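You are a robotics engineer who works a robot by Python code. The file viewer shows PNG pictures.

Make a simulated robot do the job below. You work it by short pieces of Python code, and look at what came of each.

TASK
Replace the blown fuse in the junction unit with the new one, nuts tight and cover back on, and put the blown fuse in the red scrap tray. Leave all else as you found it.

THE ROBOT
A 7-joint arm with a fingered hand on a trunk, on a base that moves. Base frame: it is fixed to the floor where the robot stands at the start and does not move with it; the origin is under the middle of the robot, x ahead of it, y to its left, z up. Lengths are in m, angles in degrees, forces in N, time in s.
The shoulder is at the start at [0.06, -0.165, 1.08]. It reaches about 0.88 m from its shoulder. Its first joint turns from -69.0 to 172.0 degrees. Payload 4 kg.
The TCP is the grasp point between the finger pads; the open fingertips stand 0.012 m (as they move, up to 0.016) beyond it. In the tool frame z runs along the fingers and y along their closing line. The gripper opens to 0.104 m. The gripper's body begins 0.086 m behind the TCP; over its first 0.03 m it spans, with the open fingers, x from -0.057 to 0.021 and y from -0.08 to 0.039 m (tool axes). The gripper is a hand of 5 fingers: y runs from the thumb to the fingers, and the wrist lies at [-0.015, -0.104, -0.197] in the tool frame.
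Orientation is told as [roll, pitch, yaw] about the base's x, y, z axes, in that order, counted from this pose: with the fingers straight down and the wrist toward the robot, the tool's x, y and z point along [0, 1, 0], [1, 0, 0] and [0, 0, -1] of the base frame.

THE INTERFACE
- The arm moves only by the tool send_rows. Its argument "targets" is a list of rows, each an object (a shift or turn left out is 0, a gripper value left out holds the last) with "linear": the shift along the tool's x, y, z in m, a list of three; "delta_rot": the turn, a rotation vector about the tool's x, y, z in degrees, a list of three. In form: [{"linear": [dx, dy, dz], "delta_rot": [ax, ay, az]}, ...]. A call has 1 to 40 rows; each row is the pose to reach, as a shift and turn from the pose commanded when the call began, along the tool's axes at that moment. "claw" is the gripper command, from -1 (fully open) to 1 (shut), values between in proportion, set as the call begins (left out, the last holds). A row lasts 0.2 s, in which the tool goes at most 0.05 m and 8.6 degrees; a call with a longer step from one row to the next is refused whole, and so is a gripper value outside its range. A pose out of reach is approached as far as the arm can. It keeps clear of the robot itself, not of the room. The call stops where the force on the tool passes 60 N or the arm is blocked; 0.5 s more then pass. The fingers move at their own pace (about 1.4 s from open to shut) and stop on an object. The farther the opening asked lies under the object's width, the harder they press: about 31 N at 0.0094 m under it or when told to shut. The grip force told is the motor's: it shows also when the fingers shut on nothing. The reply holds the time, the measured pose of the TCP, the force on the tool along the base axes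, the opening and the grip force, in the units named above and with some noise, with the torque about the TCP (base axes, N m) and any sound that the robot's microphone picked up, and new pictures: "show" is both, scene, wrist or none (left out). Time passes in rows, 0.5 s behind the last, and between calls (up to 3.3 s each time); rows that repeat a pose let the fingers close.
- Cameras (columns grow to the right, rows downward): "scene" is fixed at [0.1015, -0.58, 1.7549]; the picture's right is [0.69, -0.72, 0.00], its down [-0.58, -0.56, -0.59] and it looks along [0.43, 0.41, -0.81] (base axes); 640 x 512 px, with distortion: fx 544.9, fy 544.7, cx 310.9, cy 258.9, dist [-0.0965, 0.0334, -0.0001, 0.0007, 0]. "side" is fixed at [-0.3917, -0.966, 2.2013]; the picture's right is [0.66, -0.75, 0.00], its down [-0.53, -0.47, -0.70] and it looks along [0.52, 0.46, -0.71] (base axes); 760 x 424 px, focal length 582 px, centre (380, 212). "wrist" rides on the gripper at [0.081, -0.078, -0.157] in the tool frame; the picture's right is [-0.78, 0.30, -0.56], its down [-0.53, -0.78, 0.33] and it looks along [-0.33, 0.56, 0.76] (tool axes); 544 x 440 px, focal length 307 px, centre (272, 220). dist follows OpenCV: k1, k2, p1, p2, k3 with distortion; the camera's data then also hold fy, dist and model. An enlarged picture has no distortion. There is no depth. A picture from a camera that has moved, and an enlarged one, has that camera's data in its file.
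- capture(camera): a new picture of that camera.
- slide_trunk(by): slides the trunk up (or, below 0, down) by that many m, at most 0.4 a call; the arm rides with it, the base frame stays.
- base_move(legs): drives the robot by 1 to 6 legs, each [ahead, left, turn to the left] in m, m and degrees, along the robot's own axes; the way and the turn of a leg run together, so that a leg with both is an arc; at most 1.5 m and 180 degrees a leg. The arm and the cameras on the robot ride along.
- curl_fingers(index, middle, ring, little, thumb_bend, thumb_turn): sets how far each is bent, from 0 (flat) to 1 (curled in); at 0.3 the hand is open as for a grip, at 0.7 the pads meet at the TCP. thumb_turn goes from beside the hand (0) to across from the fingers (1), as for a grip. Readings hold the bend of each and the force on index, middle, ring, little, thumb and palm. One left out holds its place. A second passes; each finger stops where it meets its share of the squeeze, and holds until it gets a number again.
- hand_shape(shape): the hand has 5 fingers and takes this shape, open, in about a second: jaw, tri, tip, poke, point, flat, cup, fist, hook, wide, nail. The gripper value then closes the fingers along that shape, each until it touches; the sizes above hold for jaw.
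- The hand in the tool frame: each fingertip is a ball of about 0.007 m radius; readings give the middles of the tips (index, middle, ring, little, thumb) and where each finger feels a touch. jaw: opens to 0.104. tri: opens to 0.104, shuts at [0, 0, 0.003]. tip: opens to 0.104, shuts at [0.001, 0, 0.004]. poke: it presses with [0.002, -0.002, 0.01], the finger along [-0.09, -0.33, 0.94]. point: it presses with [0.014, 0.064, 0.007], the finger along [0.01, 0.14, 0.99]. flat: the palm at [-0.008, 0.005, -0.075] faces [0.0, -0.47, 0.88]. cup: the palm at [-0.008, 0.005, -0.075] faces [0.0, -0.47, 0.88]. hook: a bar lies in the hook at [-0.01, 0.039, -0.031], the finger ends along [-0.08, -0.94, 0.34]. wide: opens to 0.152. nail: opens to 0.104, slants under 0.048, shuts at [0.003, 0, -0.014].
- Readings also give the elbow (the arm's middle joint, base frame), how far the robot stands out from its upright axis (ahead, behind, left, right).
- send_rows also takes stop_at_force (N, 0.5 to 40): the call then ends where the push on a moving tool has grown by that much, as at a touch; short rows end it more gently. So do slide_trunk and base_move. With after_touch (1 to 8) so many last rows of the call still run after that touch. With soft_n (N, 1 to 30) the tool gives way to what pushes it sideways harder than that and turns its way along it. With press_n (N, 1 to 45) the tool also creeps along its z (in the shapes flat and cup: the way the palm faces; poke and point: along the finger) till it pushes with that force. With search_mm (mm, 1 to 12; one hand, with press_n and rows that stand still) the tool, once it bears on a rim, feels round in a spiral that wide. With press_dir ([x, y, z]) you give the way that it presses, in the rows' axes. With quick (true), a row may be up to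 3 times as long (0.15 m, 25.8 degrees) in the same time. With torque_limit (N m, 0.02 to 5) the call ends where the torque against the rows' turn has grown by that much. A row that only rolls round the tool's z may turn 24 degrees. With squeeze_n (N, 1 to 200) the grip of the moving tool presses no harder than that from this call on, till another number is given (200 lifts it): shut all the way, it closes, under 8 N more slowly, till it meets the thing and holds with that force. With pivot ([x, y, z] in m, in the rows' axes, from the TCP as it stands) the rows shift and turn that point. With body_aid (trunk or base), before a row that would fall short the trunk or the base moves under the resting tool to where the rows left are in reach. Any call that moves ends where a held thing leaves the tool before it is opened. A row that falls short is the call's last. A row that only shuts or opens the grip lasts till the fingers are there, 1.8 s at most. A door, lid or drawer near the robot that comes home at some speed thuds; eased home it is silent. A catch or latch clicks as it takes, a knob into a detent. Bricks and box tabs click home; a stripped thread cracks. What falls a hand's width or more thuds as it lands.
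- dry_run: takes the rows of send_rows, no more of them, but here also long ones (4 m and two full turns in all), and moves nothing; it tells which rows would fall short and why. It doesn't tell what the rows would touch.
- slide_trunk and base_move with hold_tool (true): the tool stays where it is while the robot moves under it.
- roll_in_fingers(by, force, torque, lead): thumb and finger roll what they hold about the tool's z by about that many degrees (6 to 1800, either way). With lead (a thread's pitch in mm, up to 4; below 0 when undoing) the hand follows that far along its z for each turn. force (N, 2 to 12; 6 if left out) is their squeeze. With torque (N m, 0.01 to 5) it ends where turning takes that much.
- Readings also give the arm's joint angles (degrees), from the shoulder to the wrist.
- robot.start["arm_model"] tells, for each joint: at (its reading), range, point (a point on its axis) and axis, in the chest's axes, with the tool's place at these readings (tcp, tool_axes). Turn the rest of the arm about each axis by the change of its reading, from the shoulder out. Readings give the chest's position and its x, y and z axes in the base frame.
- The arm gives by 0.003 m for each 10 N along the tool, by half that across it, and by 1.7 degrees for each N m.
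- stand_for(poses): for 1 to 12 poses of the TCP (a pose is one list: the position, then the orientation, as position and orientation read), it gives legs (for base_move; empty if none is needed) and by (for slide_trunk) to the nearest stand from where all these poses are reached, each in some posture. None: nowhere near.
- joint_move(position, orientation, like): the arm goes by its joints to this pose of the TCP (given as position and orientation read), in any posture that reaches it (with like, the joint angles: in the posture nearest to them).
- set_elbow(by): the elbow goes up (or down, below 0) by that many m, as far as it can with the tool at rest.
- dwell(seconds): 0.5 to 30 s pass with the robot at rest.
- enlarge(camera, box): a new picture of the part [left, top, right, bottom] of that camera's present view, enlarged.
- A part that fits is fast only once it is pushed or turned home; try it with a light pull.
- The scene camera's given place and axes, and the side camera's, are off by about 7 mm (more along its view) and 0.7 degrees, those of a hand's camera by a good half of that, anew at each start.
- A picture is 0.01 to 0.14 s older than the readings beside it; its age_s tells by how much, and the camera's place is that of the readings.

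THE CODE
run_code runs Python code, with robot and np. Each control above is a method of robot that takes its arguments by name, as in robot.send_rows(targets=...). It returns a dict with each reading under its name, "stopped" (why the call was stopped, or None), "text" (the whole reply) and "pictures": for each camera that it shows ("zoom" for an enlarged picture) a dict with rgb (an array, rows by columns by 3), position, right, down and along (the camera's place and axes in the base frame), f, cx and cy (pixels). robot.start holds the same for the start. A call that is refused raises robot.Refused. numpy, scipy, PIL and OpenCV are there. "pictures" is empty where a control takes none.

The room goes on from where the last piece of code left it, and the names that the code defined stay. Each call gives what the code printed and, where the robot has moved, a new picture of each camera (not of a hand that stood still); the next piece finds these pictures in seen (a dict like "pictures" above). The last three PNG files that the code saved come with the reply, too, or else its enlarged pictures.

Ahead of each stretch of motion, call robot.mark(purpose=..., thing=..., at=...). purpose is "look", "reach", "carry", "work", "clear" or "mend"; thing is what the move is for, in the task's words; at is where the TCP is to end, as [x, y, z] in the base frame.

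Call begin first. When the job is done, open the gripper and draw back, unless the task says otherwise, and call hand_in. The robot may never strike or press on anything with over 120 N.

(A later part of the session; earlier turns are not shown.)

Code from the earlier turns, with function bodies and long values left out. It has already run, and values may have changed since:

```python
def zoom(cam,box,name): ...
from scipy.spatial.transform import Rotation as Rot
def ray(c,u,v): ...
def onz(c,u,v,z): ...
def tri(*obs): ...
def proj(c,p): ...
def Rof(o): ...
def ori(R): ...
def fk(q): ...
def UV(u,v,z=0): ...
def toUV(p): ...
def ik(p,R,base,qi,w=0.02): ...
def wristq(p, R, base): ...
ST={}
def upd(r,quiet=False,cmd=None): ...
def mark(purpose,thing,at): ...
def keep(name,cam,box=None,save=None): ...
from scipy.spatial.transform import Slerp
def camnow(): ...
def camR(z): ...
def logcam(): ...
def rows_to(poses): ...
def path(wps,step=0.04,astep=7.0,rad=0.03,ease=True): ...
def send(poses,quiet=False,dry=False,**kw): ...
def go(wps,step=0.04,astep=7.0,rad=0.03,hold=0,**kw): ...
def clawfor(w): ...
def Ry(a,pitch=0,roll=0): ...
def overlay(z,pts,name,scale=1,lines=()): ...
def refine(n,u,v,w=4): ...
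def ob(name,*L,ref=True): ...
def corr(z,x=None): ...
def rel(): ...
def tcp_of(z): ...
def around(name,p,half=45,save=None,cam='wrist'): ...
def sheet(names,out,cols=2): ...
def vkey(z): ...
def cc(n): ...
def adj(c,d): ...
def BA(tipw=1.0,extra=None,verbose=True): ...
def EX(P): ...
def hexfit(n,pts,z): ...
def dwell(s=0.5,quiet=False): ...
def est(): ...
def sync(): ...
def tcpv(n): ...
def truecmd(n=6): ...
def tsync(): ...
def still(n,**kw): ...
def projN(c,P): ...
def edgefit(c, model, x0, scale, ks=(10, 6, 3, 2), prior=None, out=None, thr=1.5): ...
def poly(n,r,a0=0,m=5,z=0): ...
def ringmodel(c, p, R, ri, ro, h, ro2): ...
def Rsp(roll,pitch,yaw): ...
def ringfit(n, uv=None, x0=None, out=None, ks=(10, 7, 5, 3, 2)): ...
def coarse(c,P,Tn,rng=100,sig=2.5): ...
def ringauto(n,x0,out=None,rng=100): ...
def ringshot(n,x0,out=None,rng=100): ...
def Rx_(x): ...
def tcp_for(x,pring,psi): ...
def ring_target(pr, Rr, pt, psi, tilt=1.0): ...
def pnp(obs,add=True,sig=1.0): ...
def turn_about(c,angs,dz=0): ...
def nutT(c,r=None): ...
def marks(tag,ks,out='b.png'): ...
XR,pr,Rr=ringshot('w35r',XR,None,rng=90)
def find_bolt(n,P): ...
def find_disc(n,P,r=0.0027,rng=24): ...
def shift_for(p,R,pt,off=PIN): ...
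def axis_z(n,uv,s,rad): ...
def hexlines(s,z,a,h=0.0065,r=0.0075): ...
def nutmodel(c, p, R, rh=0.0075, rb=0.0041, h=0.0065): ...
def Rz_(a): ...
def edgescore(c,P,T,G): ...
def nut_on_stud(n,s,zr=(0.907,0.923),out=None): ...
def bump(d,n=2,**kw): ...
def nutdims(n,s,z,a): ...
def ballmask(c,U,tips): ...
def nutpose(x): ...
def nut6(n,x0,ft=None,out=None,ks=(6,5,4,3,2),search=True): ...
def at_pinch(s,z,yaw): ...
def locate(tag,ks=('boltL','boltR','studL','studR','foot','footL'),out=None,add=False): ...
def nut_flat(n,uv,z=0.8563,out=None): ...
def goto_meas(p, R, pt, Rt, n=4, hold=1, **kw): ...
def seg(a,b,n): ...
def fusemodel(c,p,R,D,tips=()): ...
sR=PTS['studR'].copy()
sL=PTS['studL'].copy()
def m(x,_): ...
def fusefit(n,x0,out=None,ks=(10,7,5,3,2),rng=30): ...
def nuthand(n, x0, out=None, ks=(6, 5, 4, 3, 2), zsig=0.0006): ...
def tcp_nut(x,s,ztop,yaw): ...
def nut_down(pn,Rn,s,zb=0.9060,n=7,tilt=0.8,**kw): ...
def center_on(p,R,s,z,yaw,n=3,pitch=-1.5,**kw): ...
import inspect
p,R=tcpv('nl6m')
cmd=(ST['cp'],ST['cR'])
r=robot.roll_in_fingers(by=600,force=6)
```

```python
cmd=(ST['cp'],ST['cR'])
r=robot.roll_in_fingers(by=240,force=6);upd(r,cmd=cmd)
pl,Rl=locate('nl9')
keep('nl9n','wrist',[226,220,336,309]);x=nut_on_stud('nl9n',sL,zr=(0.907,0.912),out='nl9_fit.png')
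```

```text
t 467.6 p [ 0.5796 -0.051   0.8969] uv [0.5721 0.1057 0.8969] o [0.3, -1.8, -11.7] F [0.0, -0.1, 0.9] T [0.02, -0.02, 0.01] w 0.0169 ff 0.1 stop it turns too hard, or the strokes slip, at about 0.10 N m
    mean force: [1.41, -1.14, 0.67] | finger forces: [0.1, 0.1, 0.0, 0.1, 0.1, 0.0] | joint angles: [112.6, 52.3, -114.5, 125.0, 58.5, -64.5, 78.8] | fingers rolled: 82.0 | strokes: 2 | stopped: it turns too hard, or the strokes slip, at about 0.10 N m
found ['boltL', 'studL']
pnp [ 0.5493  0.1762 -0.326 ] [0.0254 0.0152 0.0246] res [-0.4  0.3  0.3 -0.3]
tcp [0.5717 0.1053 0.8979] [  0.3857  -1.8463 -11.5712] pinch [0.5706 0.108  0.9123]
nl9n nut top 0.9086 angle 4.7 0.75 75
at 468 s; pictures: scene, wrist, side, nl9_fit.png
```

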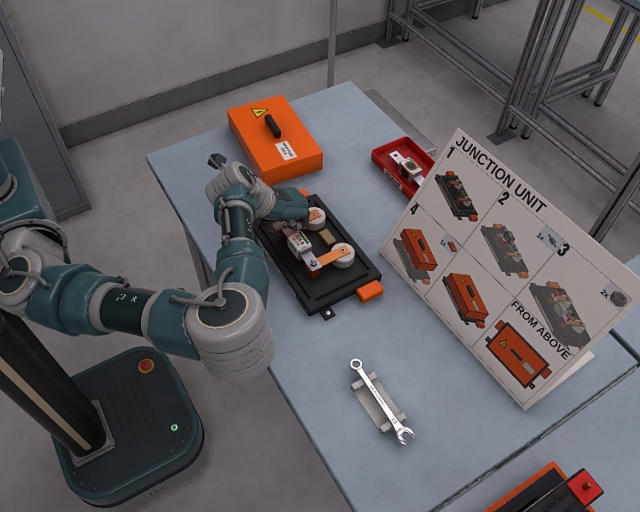

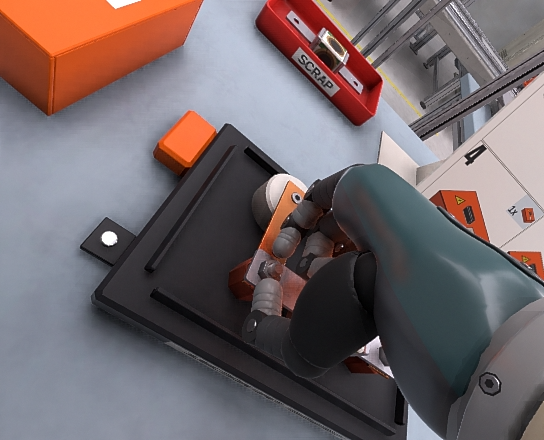

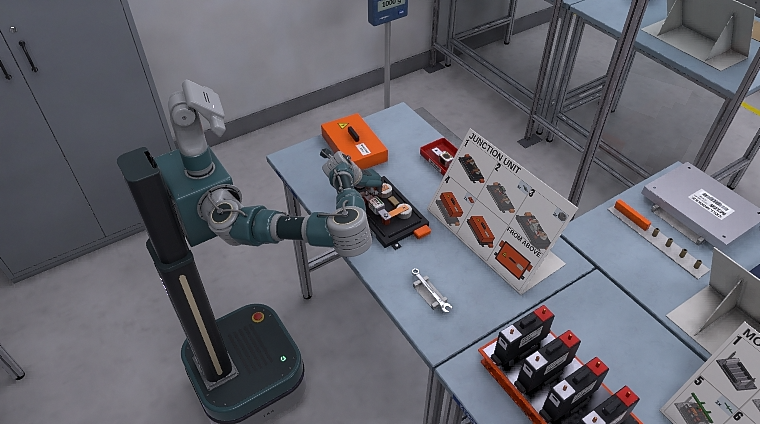

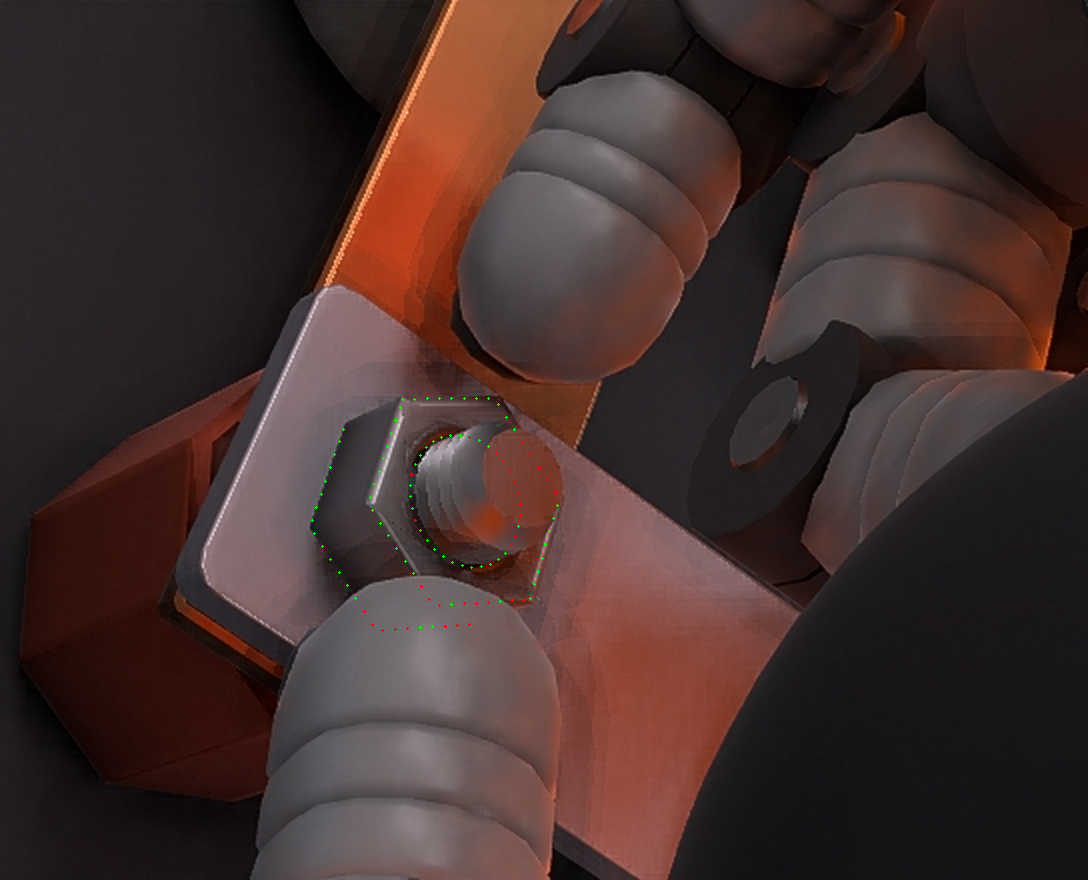

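```python
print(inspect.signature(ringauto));print(XR)
tsync()
pg=UV(0.538,-0.288,0.8715)
mark('reach','spanner',pg)
p0=ST['cp'].copy()
wps=[(p0+[0,0,0.045],ST['cR']),(UV(0.545,-0.22,0.945),Ry(0)),(UV(0.538,-0.288,0.915),Ry(0))]
go(wps,hold=0,rad=0.03,claw=clawfor(0.03))
cmd=(ST['cp'],ST['cR']);upd(robot.hand_shape(shape='jaw'),cmd=cmd)
keep('sp1','wrist',None,save='sp1.png')
```

```text
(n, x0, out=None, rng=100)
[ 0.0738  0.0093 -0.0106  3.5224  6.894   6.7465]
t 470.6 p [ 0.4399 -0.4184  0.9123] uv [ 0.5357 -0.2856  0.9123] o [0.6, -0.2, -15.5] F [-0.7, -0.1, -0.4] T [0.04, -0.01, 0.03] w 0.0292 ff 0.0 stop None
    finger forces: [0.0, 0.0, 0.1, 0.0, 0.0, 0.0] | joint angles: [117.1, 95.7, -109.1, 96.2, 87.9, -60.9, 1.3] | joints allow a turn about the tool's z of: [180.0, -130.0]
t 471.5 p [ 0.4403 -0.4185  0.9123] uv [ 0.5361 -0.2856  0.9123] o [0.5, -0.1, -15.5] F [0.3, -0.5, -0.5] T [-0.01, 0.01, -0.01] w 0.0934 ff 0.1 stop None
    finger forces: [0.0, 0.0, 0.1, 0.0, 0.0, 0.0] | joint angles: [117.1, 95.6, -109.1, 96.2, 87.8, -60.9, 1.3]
at 472 s; pictures: scene, wrist, side, sp1.png
```

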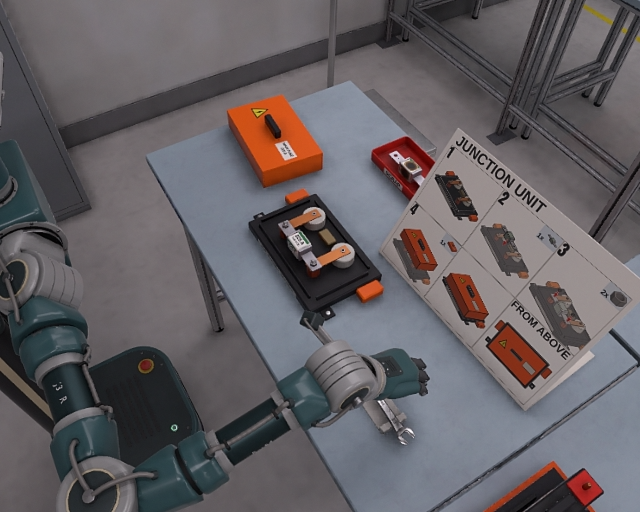

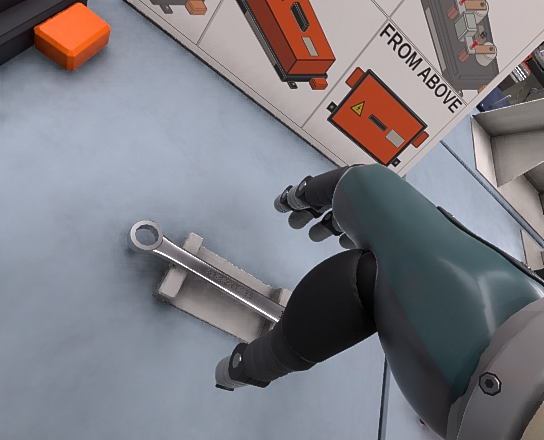

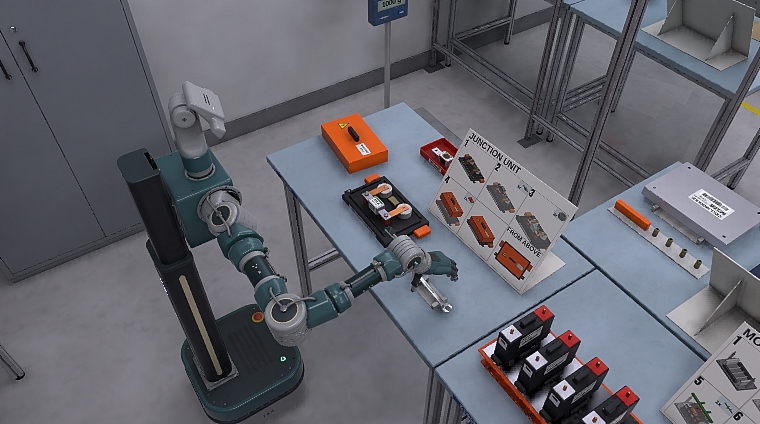

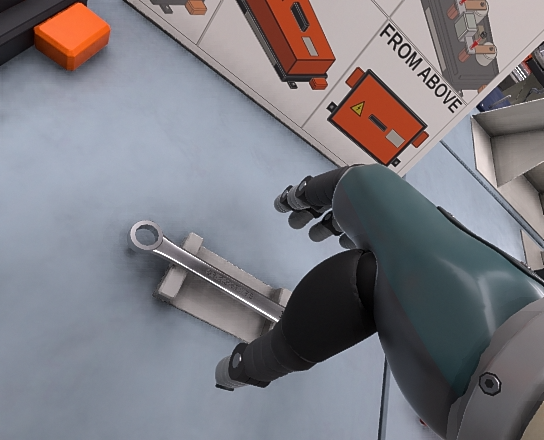

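```python
c=cc('sp1')
print('ring',toUV(onz(c,146,235,0.8733)))
for uv in [(175,254),(220,282),(270,312)]: print(toUV(onz(c,*uv,0.8712)))
p,R=tcpv('sp1');print(toUV(p),ori(R),toUV(ST['cp']))
pr0=onz(c,146,235,0.8733)
x0=np.r_[R.T@(pr0-p),0,0,0]
XRs,pr,Rr=ringshot('sp1r',x0,out='sp1_fit.png')
print(toUV(pr),toUV(Rr[:,0]),toUV(Rr[:,1]),toUV(Rr[:,2]))
```

```text
ring [ 0.5363 -0.2124  0.8733]
[ 0.5355 -0.2348  0.8712]
[ 0.5338 -0.272   0.8712]
[ 0.5324 -0.3182  0.8712]
[ 0.5367 -0.2852  0.9113] [  0.5182  -0.0435 -15.5313] [ 0.538 -0.288  0.915]
sp1r tool [71.809   0.0078 38.8679] rpy [ 0.8746 -0.5947  0.0907] err 0.24 155 | world [ 0.5367 -0.213   0.8731] tilt/yaw [ 0.8101  0.0783 -0.144 ]
[ 0.5367 -0.213   0.8731] [ 0.0025  1.     -0.0014] [-0.9999  0.0025  0.0141] [0.0141 0.0013 0.9999]
at 474 s; pictures: sp1_fit.png
```

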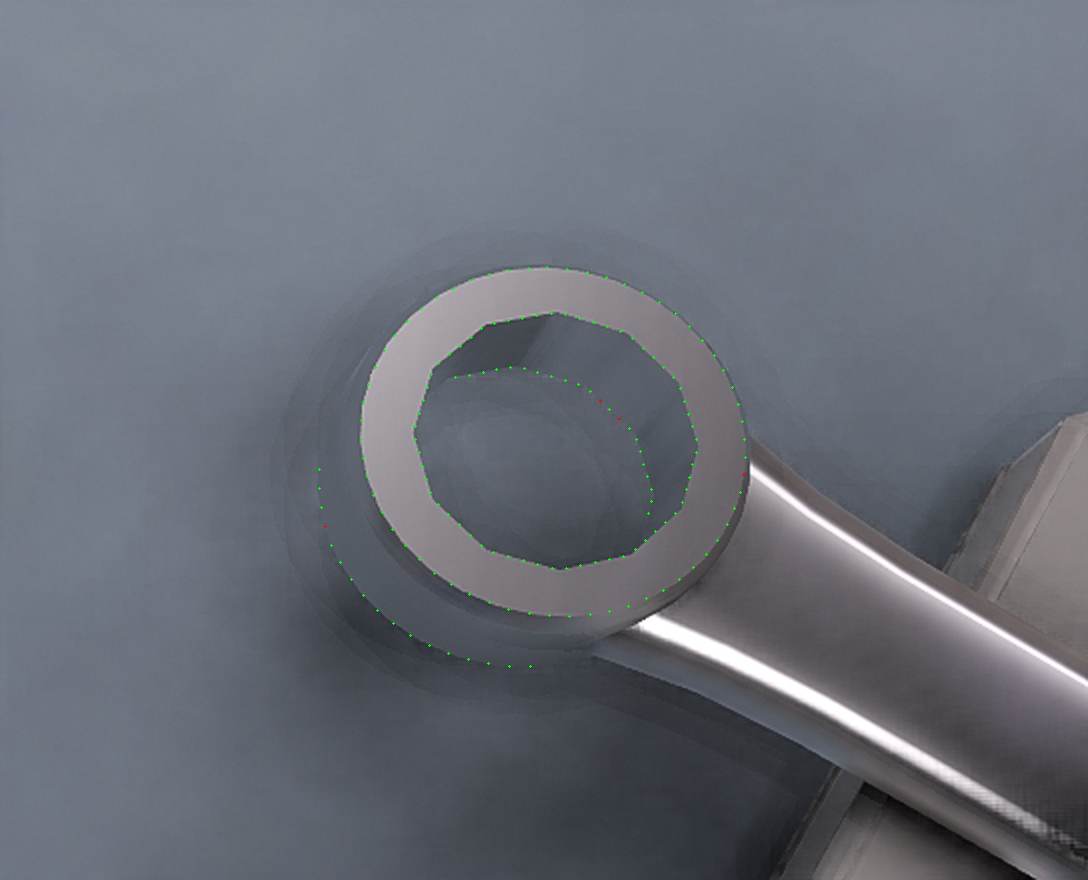

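```python
p,R=tcpv('sp1r')
pg=UV(0.536,-0.288,0.8715)
goto_meas(p,R,pg,Ry(0),n=6,hold=2,claw=clawfor(0.03))
XRs,pr,Rr=ringshot('sp2r',[0.075,0,-0.002,0,0,0],out='sp2_fit.png')
p,R=tcpv('sp2r');print(toUV(p),ori(R),ST['r']['fingertips'])
```

```text
t 477.7 p [ 0.4393 -0.4227  0.8735] uv [ 0.5363 -0.2899  0.8735] o [-0.1, -0.2, -15.5] F [0.5, 0.3, -0.2] T [-0.04, 0.01, 0.0] w 0.0297 ff 0.0 stop None
    mean force: [0.01, -0.03, 0.36] | finger forces: [0.0, 0.0, 0.0, 0.1, 0.1, 0.0] | joint angles: [113.2, 96.1, -111.8, 96.1, 87.0, -54.3, 0.8] | joints allow a turn about the tool's z of: [180.0, -150.0]
sp2r tool [76.3236  0.7428 -0.0428] rpy [0.7098 0.0778 0.0556] err 0.25 156 | world [ 0.5365 -0.213   0.8733] tilt/yaw [ 0.6218 -0.0117 -0.0494]
[ 0.5357 -0.2893  0.8733] [ -0.0662  -0.088  -15.4938] [[0.006, 0.0226, 0.0041], [-0.0103, 0.0221, 0.0039], [-0.027, 0.0232, -0.0002], [-0.0436, 0.0249, -0.0117], [0.0001, -0.0225, 0.0027]]
at 478 s; pictures: scene, wrist, side, sp2_fit.png
```

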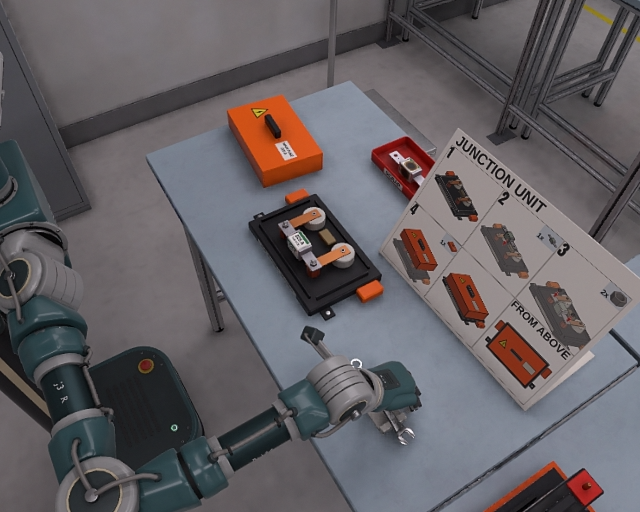

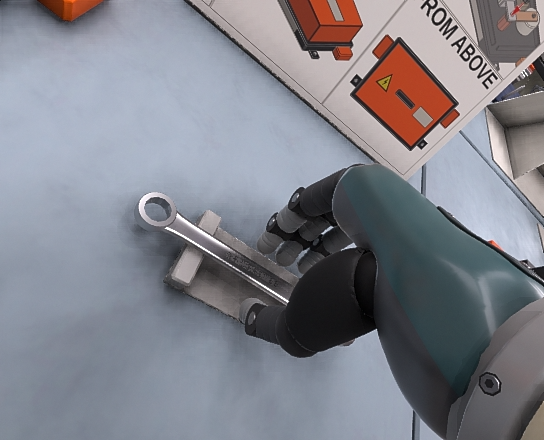

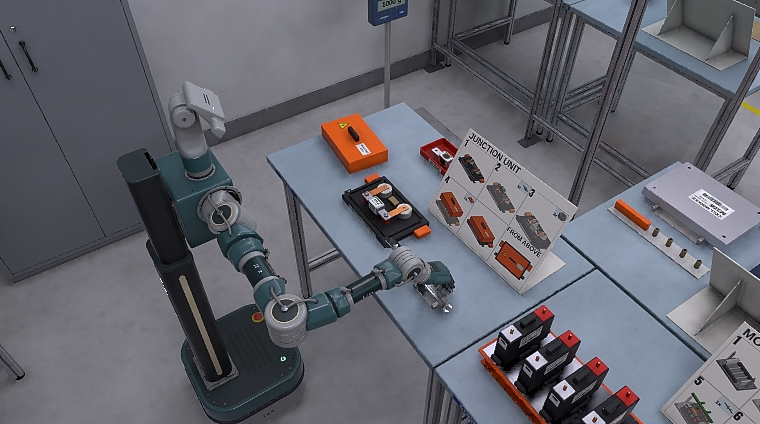

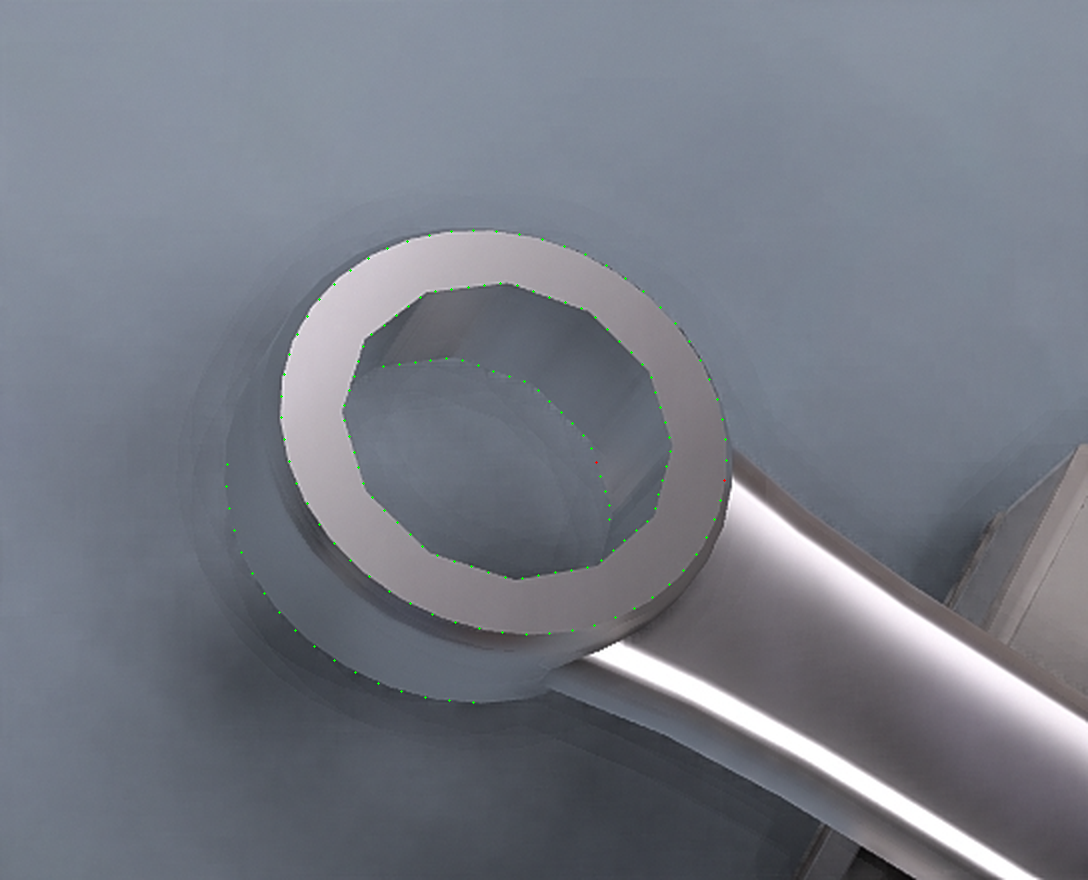

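```python
d=pg-p
send([(ST['cp']+d,ST['cR'])]*2)
r=still(1,claw=1,squeeze_n=10)
print(r['text'][-600:])
XRs,pr,Rr=ringshot('sp3r',XR,out='sp3_fit.png')
```

```text
t 478.2 p [ 0.4398 -0.4211  0.8708] uv [ 0.5363 -0.2883  0.8708] o [-0.1, -0.2, -15.5] F [-0.4, -0.7, -0.1] T [-0.01, -0.02, 0.01] w 0.0297 ff 0.0 stop None
    finger forces: [0.0, 0.0, 0.0, 0.1, 0.0, 0.0] | joint angles: [113.0, 96.1, -112.0, 96.3, 86.8, -53.9, 1.2] | joints allow a turn about the tool's z of: [180.0, -150.0]
t 479.9 p [ 0.4395 -0.421   0.8704] uv [ 0.536  -0.2882  0.8704] o [-0.1, -0.2, -15.5] F [-0.3, -0.5, -0.1] T [-0.03, 0.01, -0.02] w 0.0083 ff 9.4 stop None
    mean force: [0.26, -0.2, 0.22] | finger forces: [6.2, 2.8, 1.0, 0.1, 9.8, 0.0] | touch: [[0.0063, 0.0063, 0.0036], [-0.0095, 0.005, 0.0051], [-0.0275, 0.0044, 0.0034], -, [0.0006, -0.0075, 0.0034]] | joint angles: [113.0, 96.1, -112.0, 96.2, 86.9, -53.9, 1.0] | joints allow a turn about the tool's z of: [180.0, -150.0]
 0.0092, 0.0002], [-0.0429, 0.0068, -0.0118], [0.0016, -0.0125, 0.0029]]
touch: [[0.0063, 0.0063, 0.0036], [-0.0095, 0.005, 0.0051], [-0.0275, 0.0044, 0.0034], -, [0.0006, -0.0075, 0.0034]]
joint angles: [113.0, 96.1, -112.0, 96.2, 86.9, -53.9, 1.0]
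elbow: [0.0299, -0.3045, 1.0664]
joints allow a turn about the tool's z of: [180.0, -150.0]
trunk travel left (down, up): [-0.575, 0.335]
robot x, y, heading: [0.1218, 0.1979, -15.1]
stands out: [0.525, 0.24, 0.24, 0.577]
chest position: [0.1181, 0.1911, 1.0805]
chest axes: [[0.9649, -0.2628, -0.0012], [0.2628, 0.9648, 0.0044], [0.0, -0.0045, 1.0]]
sp3r tool [74.829   9.2167 -1.8105] rpy [2.2134 0.1397 6.0384] err 0.28 154 | world [ 0.546  -0.2132  0.8732] tilt/yaw [ 2.0398 -0.1399 -5.9114]
at 480 s; pictures: scene, wrist, side, sp3_fit.png
```

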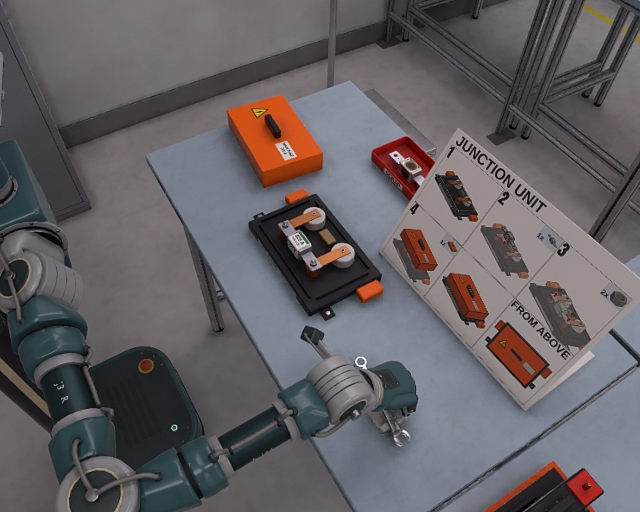

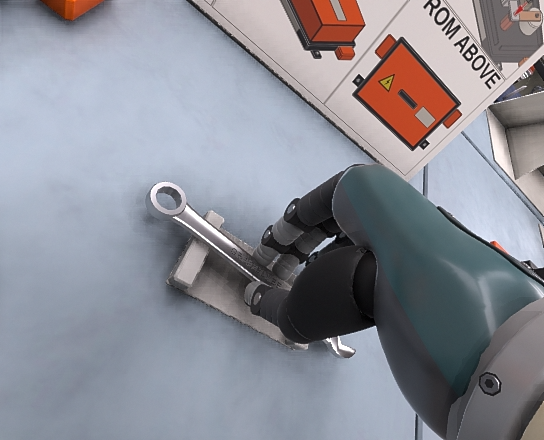

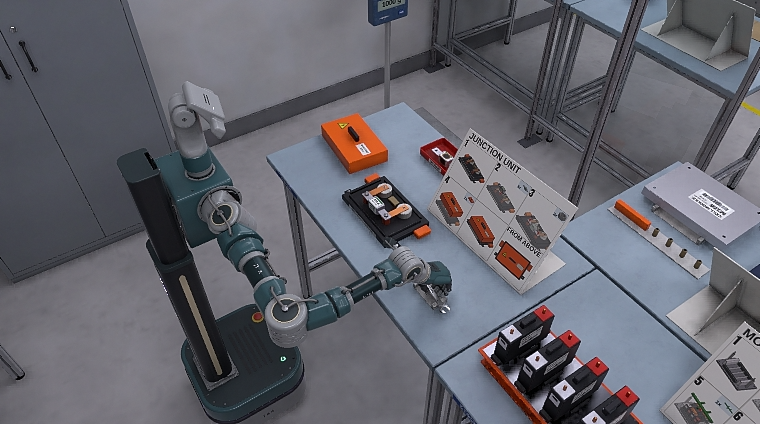

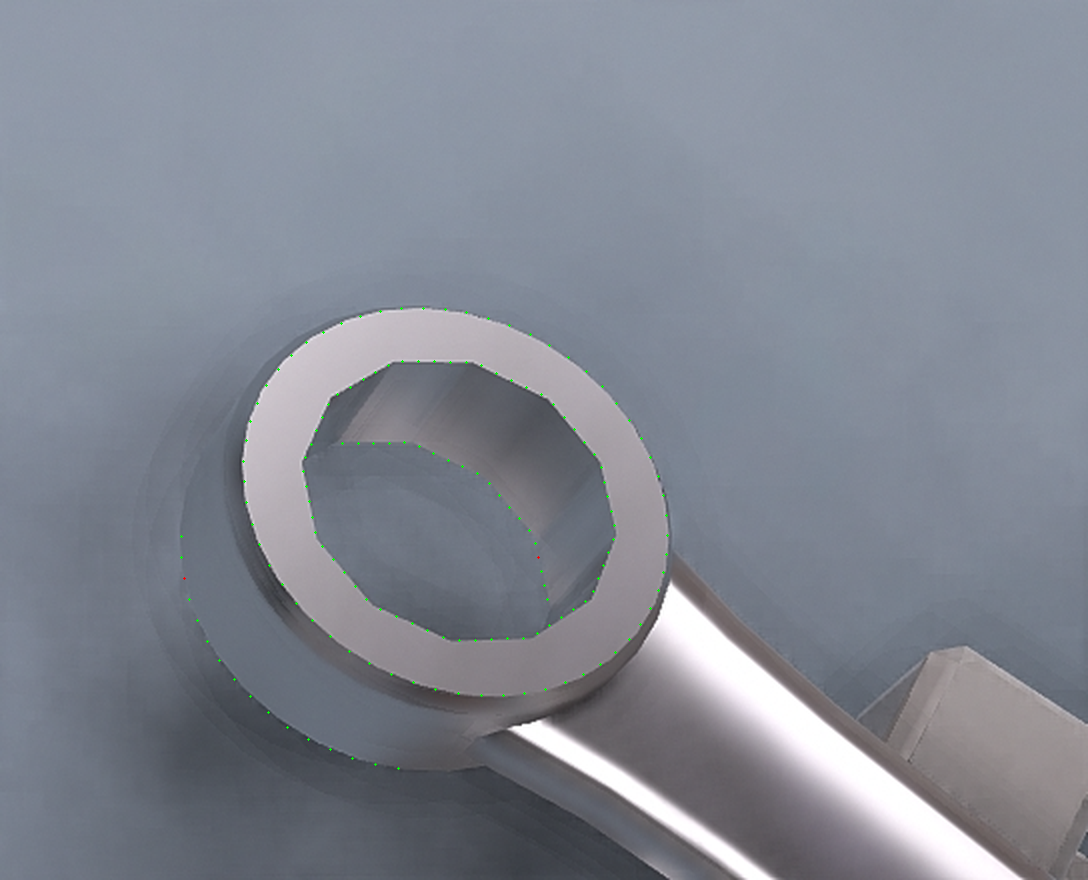

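```python
pt,Rt=tcp_for(XR,np.r_[sR[:2],0.936],7.5);print(toUV(pt),ori(Rt))
mark('carry','spanner',pt)
p0=ST['cp'].copy()
wps=[(p0+[0,0,0.06],ST['cR']),((p0+pt)/2*[1,1,0]+[0,0,0.945],Rt),(pt,Rt)]
go(wps,hold=3,rad=0.03,claw=1,squeeze_n=200)
pl,Rl=locate('sp4')
XR,pr,Rr=ringshot('sp4r',XR,out='sp4_fit.png')
```

```text
[ 0.5811 -0.0787  0.9344] [-7.2578 -2.6904 -1.2951]
t 482.3 p [ 0.5387 -0.2295  0.934 ] uv [ 0.5804 -0.0772  0.934 ] o [-6.9, -3.0, -1.5] F [0.1, -0.7, -1.0] T [0.02, -0.01, -0.01] w 0.0046 ff 31.1 stop None
    mean force: [0.35, -0.23, -1.03] | finger forces: [18.4, 9.1, 1.9, 0.0, 28.9, 0.0] | touch: [[0.0048, 0.0092, 0.0045], [-0.0122, 0.0057, 0.0041], [-0.0261, 0.0043, 0.0053], -, [-0.0007, -0.0042, 0.0029]] | joint angles: [108.0, 79.5, -102.1, 117.5, 71.4, -60.0, 27.6] | joints allow a turn about the tool's z of: [140.0, -190.0]
found ['boltL', 'boltR', 'studR', 'foot']
pnp [-0.0775  0.7405  0.4776] [ 0.0552 -0.0326  0.0183] res [-0.2 -0.1  0.4 -0.1  0.1  0.1 -0.3 -0. ]
tcp [ 0.5801 -0.0772  0.9339] [-6.8737 -2.956  -1.4329] pinch [ 0.5779 -0.0731  0.9479]
sp4r tool [72.9015 14.2322 -8.2586] rpy [5.6255 5.2924 8.6287] err 0.48 156 | world [ 0.5761 -0.0026  0.9341] tilt/yaw [1.6731 1.0605 5.407 ]
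at 482 s; pictures: scene, wrist, side, sp4_fit.png
```

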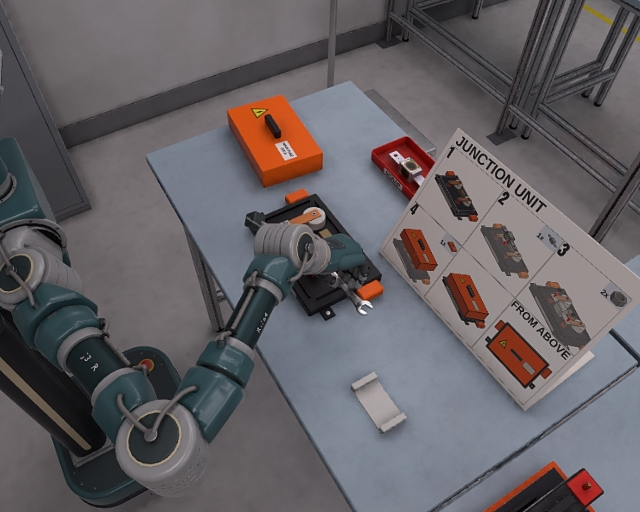

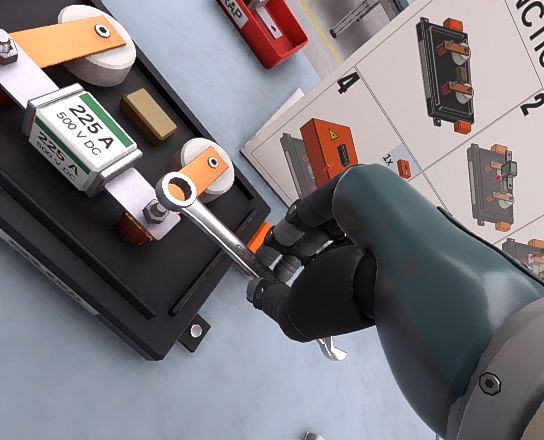

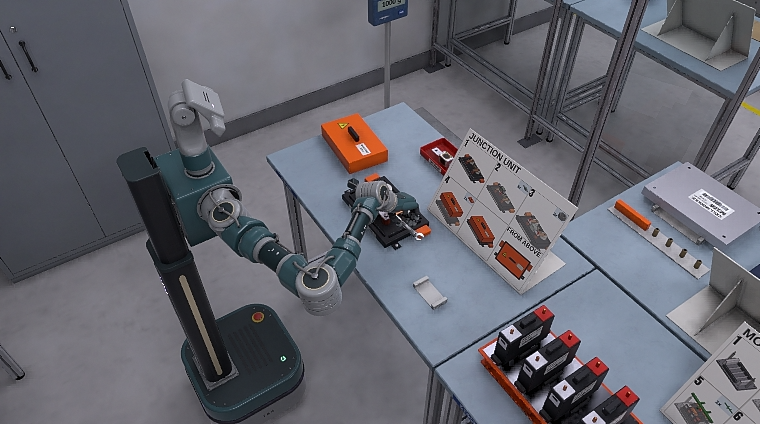

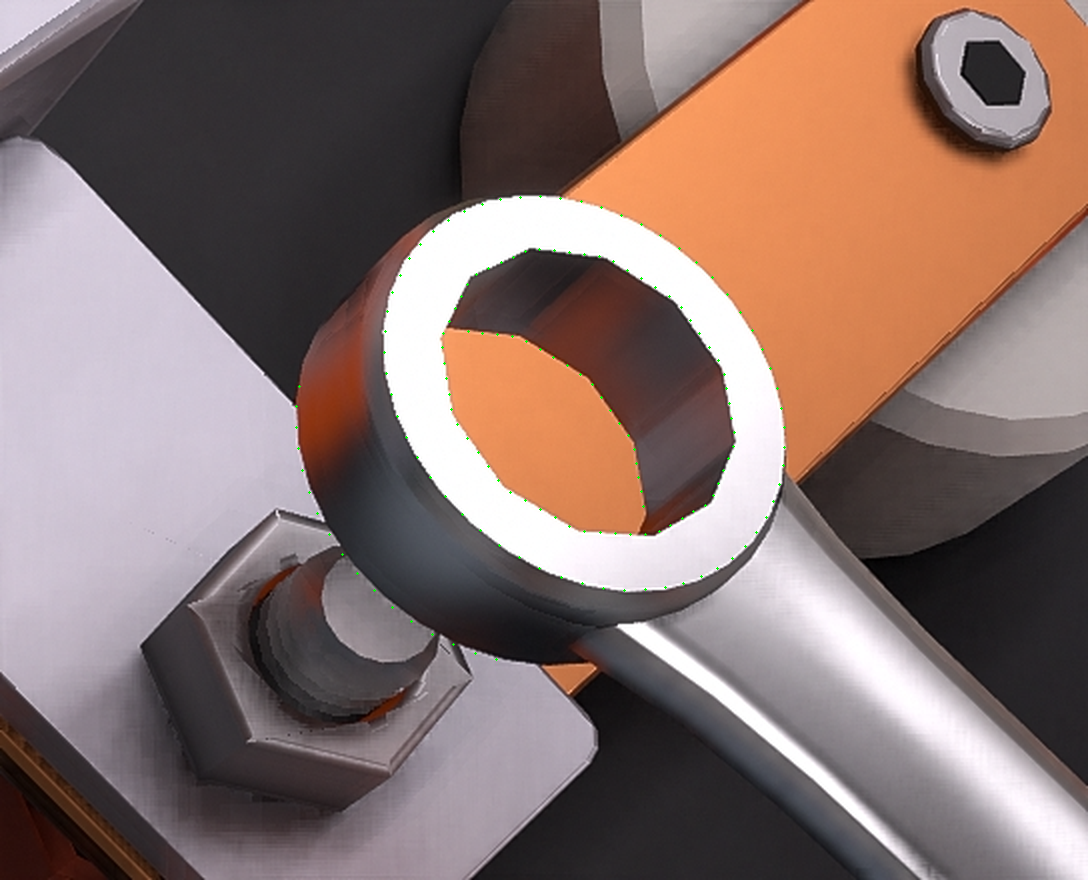

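```python
around('sp4n',np.r_[sR[:2],0.909],30);xr=nut_on_stud('sp4n',sR,zr=(0.907,0.911))
around('sp4l',np.r_[sL[:2],0.909],30)
psiR=7.0
mark('work','right nut',tcp_for(XR,np.r_[sR[:2],0.912],psiR)[0])
tp,tR=ring_target(pr,Rr,np.r_[sR[:2],0.921],psiR)
p0,R0=ST['cp'].copy(),ST['cR'].copy()
sl=Slerp([0,1],Rot.from_matrix([R0,tR]))
ps=[(p0+(tp-p0)*[min(1,t*1.8),min(1,t*1.8),t],sl(min(1,t*1.8)).as_matrix()) for t in (0.3,0.6,0.85,1,1,1)]
send(ps)
pl,Rl=locate('sp5')
XR,pr,Rr=ringshot('sp5r',XR,out='sp5_fit.png')
```

```text
sp4n nut top 0.9093 angle 7.0 0.49 87
t 484.0 p [ 0.5368 -0.2308  0.92  ] uv [ 0.579 -0.079  0.92 ] o [-6.1, -4.6, -0.1] F [-0.6, -0.4, 0.0] T [0.01, -0.02, 0.02] w 0.0042 ff 31.4 stop None
    mean force: [0.08, 0.06, -0.56] | finger forces: [0.0, 0.1, 0.0, 0.0, 0.0, 0.0] | joint angles: [105.9, 81.6, -102.7, 118.4, 70.1, -55.5, 26.7] | joints allow a turn about the tool's z of: [140.0, -190.0]
found ['boltL', 'boltR', 'studL', 'studR', 'foot']
pnp [-0.4606 -0.9744  0.6321] [-0.0038 -0.0616 -0.0422] res [ 0.4 -0.8  0.3 -0.3 -0.3  0.8  0.6 -0.1 -0.9  0.3]
tcp [ 0.5778 -0.0782  0.9196] [ 1.0626 -2.0943  1.208 ] pinch [ 0.5751 -0.0745  0.9336]
sp5r tool [74.7939  2.4115 -5.9236] rpy [2.189  5.3014 3.7764] err 0.46 81 | world [ 0.5605 -0.0041  0.9168] tilt/yaw [-2.8952  0.5275 11.5966]
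at 485 s; pictures: scene, wrist, side, sp5_fit.png
```

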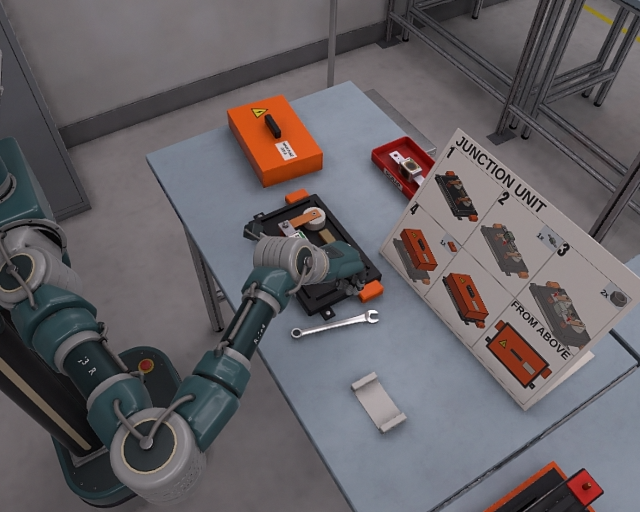

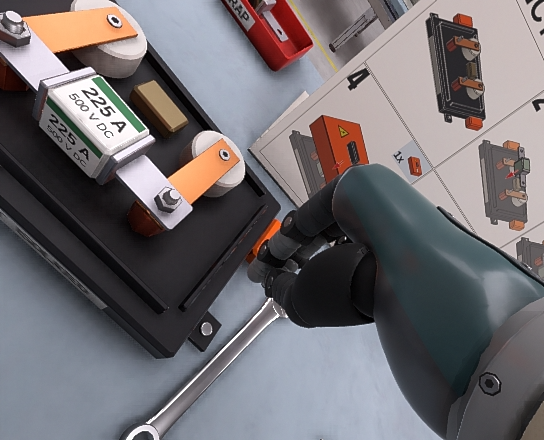

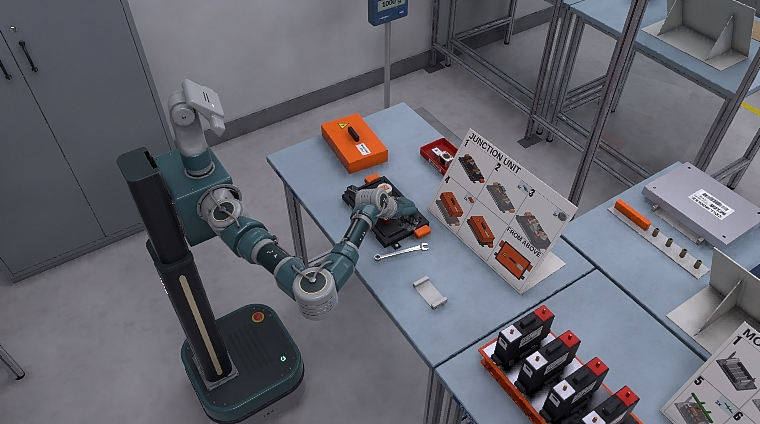

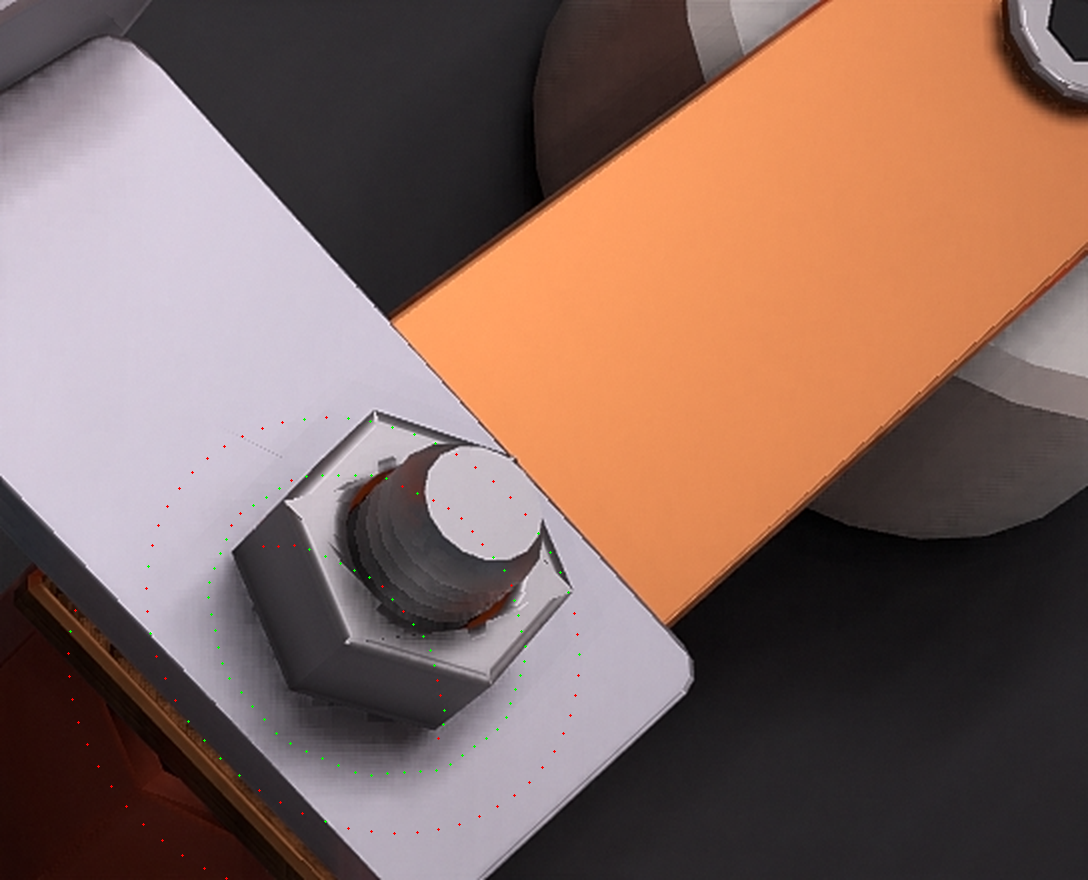

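```python
print(ST['r']['text'])
keep('dr_s','scene',[270,285,410,365],save='dr_s.png')
keep('dr_w','wrist',[100,270,310,440],save='dr_w.png')
keep('dr_d','side',[350,220,460,290],save='dr_d.png')
```

```text
clock: 484.0
position: [0.5368, -0.2308, 0.92]
orientation: [-6.1, -4.6, -0.1]
wrist_force: [-0.6, -0.4, 0.0]
mean force: [0.08, 0.06, -0.56]
torque: [0.01, -0.02, 0.02]
gripper_width: 0.0042
finger_force: 31.4
shape: jaw
bend: [0.73, 0.69, 0.72, 0.7, 0.71, 1.0]
finger forces: [0.0, 0.1, 0.0, 0.0, 0.0, 0.0]
fingertips: [[0.0069, -0.0004, 0.0], [-0.0101, 0.0097, 0.0041], [-0.0273, 0.0016, -0.0014], [-0.0429, 0.0068, -0.0118], [-0.0049, 0.0031, -0.0039]]
joint angles: [105.9, 81.6, -102.7, 118.4, 70.1, -55.5, 26.7]
elbow: [0.1094, -0.3169, 1.0985]
joints allow a turn about the tool's z of: [140.0, -190.0]
trunk travel left (down, up): [-0.58, 0.33]
robot x, y, heading: [0.1218, 0.1979, -15.1]
stands out: [0.565, 0.24, 0.24, 0.571]
chest position: [0.1186, 0.193, 1.0848]
chest axes: [[0.9649, -0.2628, -0.0017], [0.2628, 0.9649, 0.0037], [0.0007, -0.004, 1.0]]
at 485 s; pictures: dr_s.png, dr_w.png, dr_d.png
```

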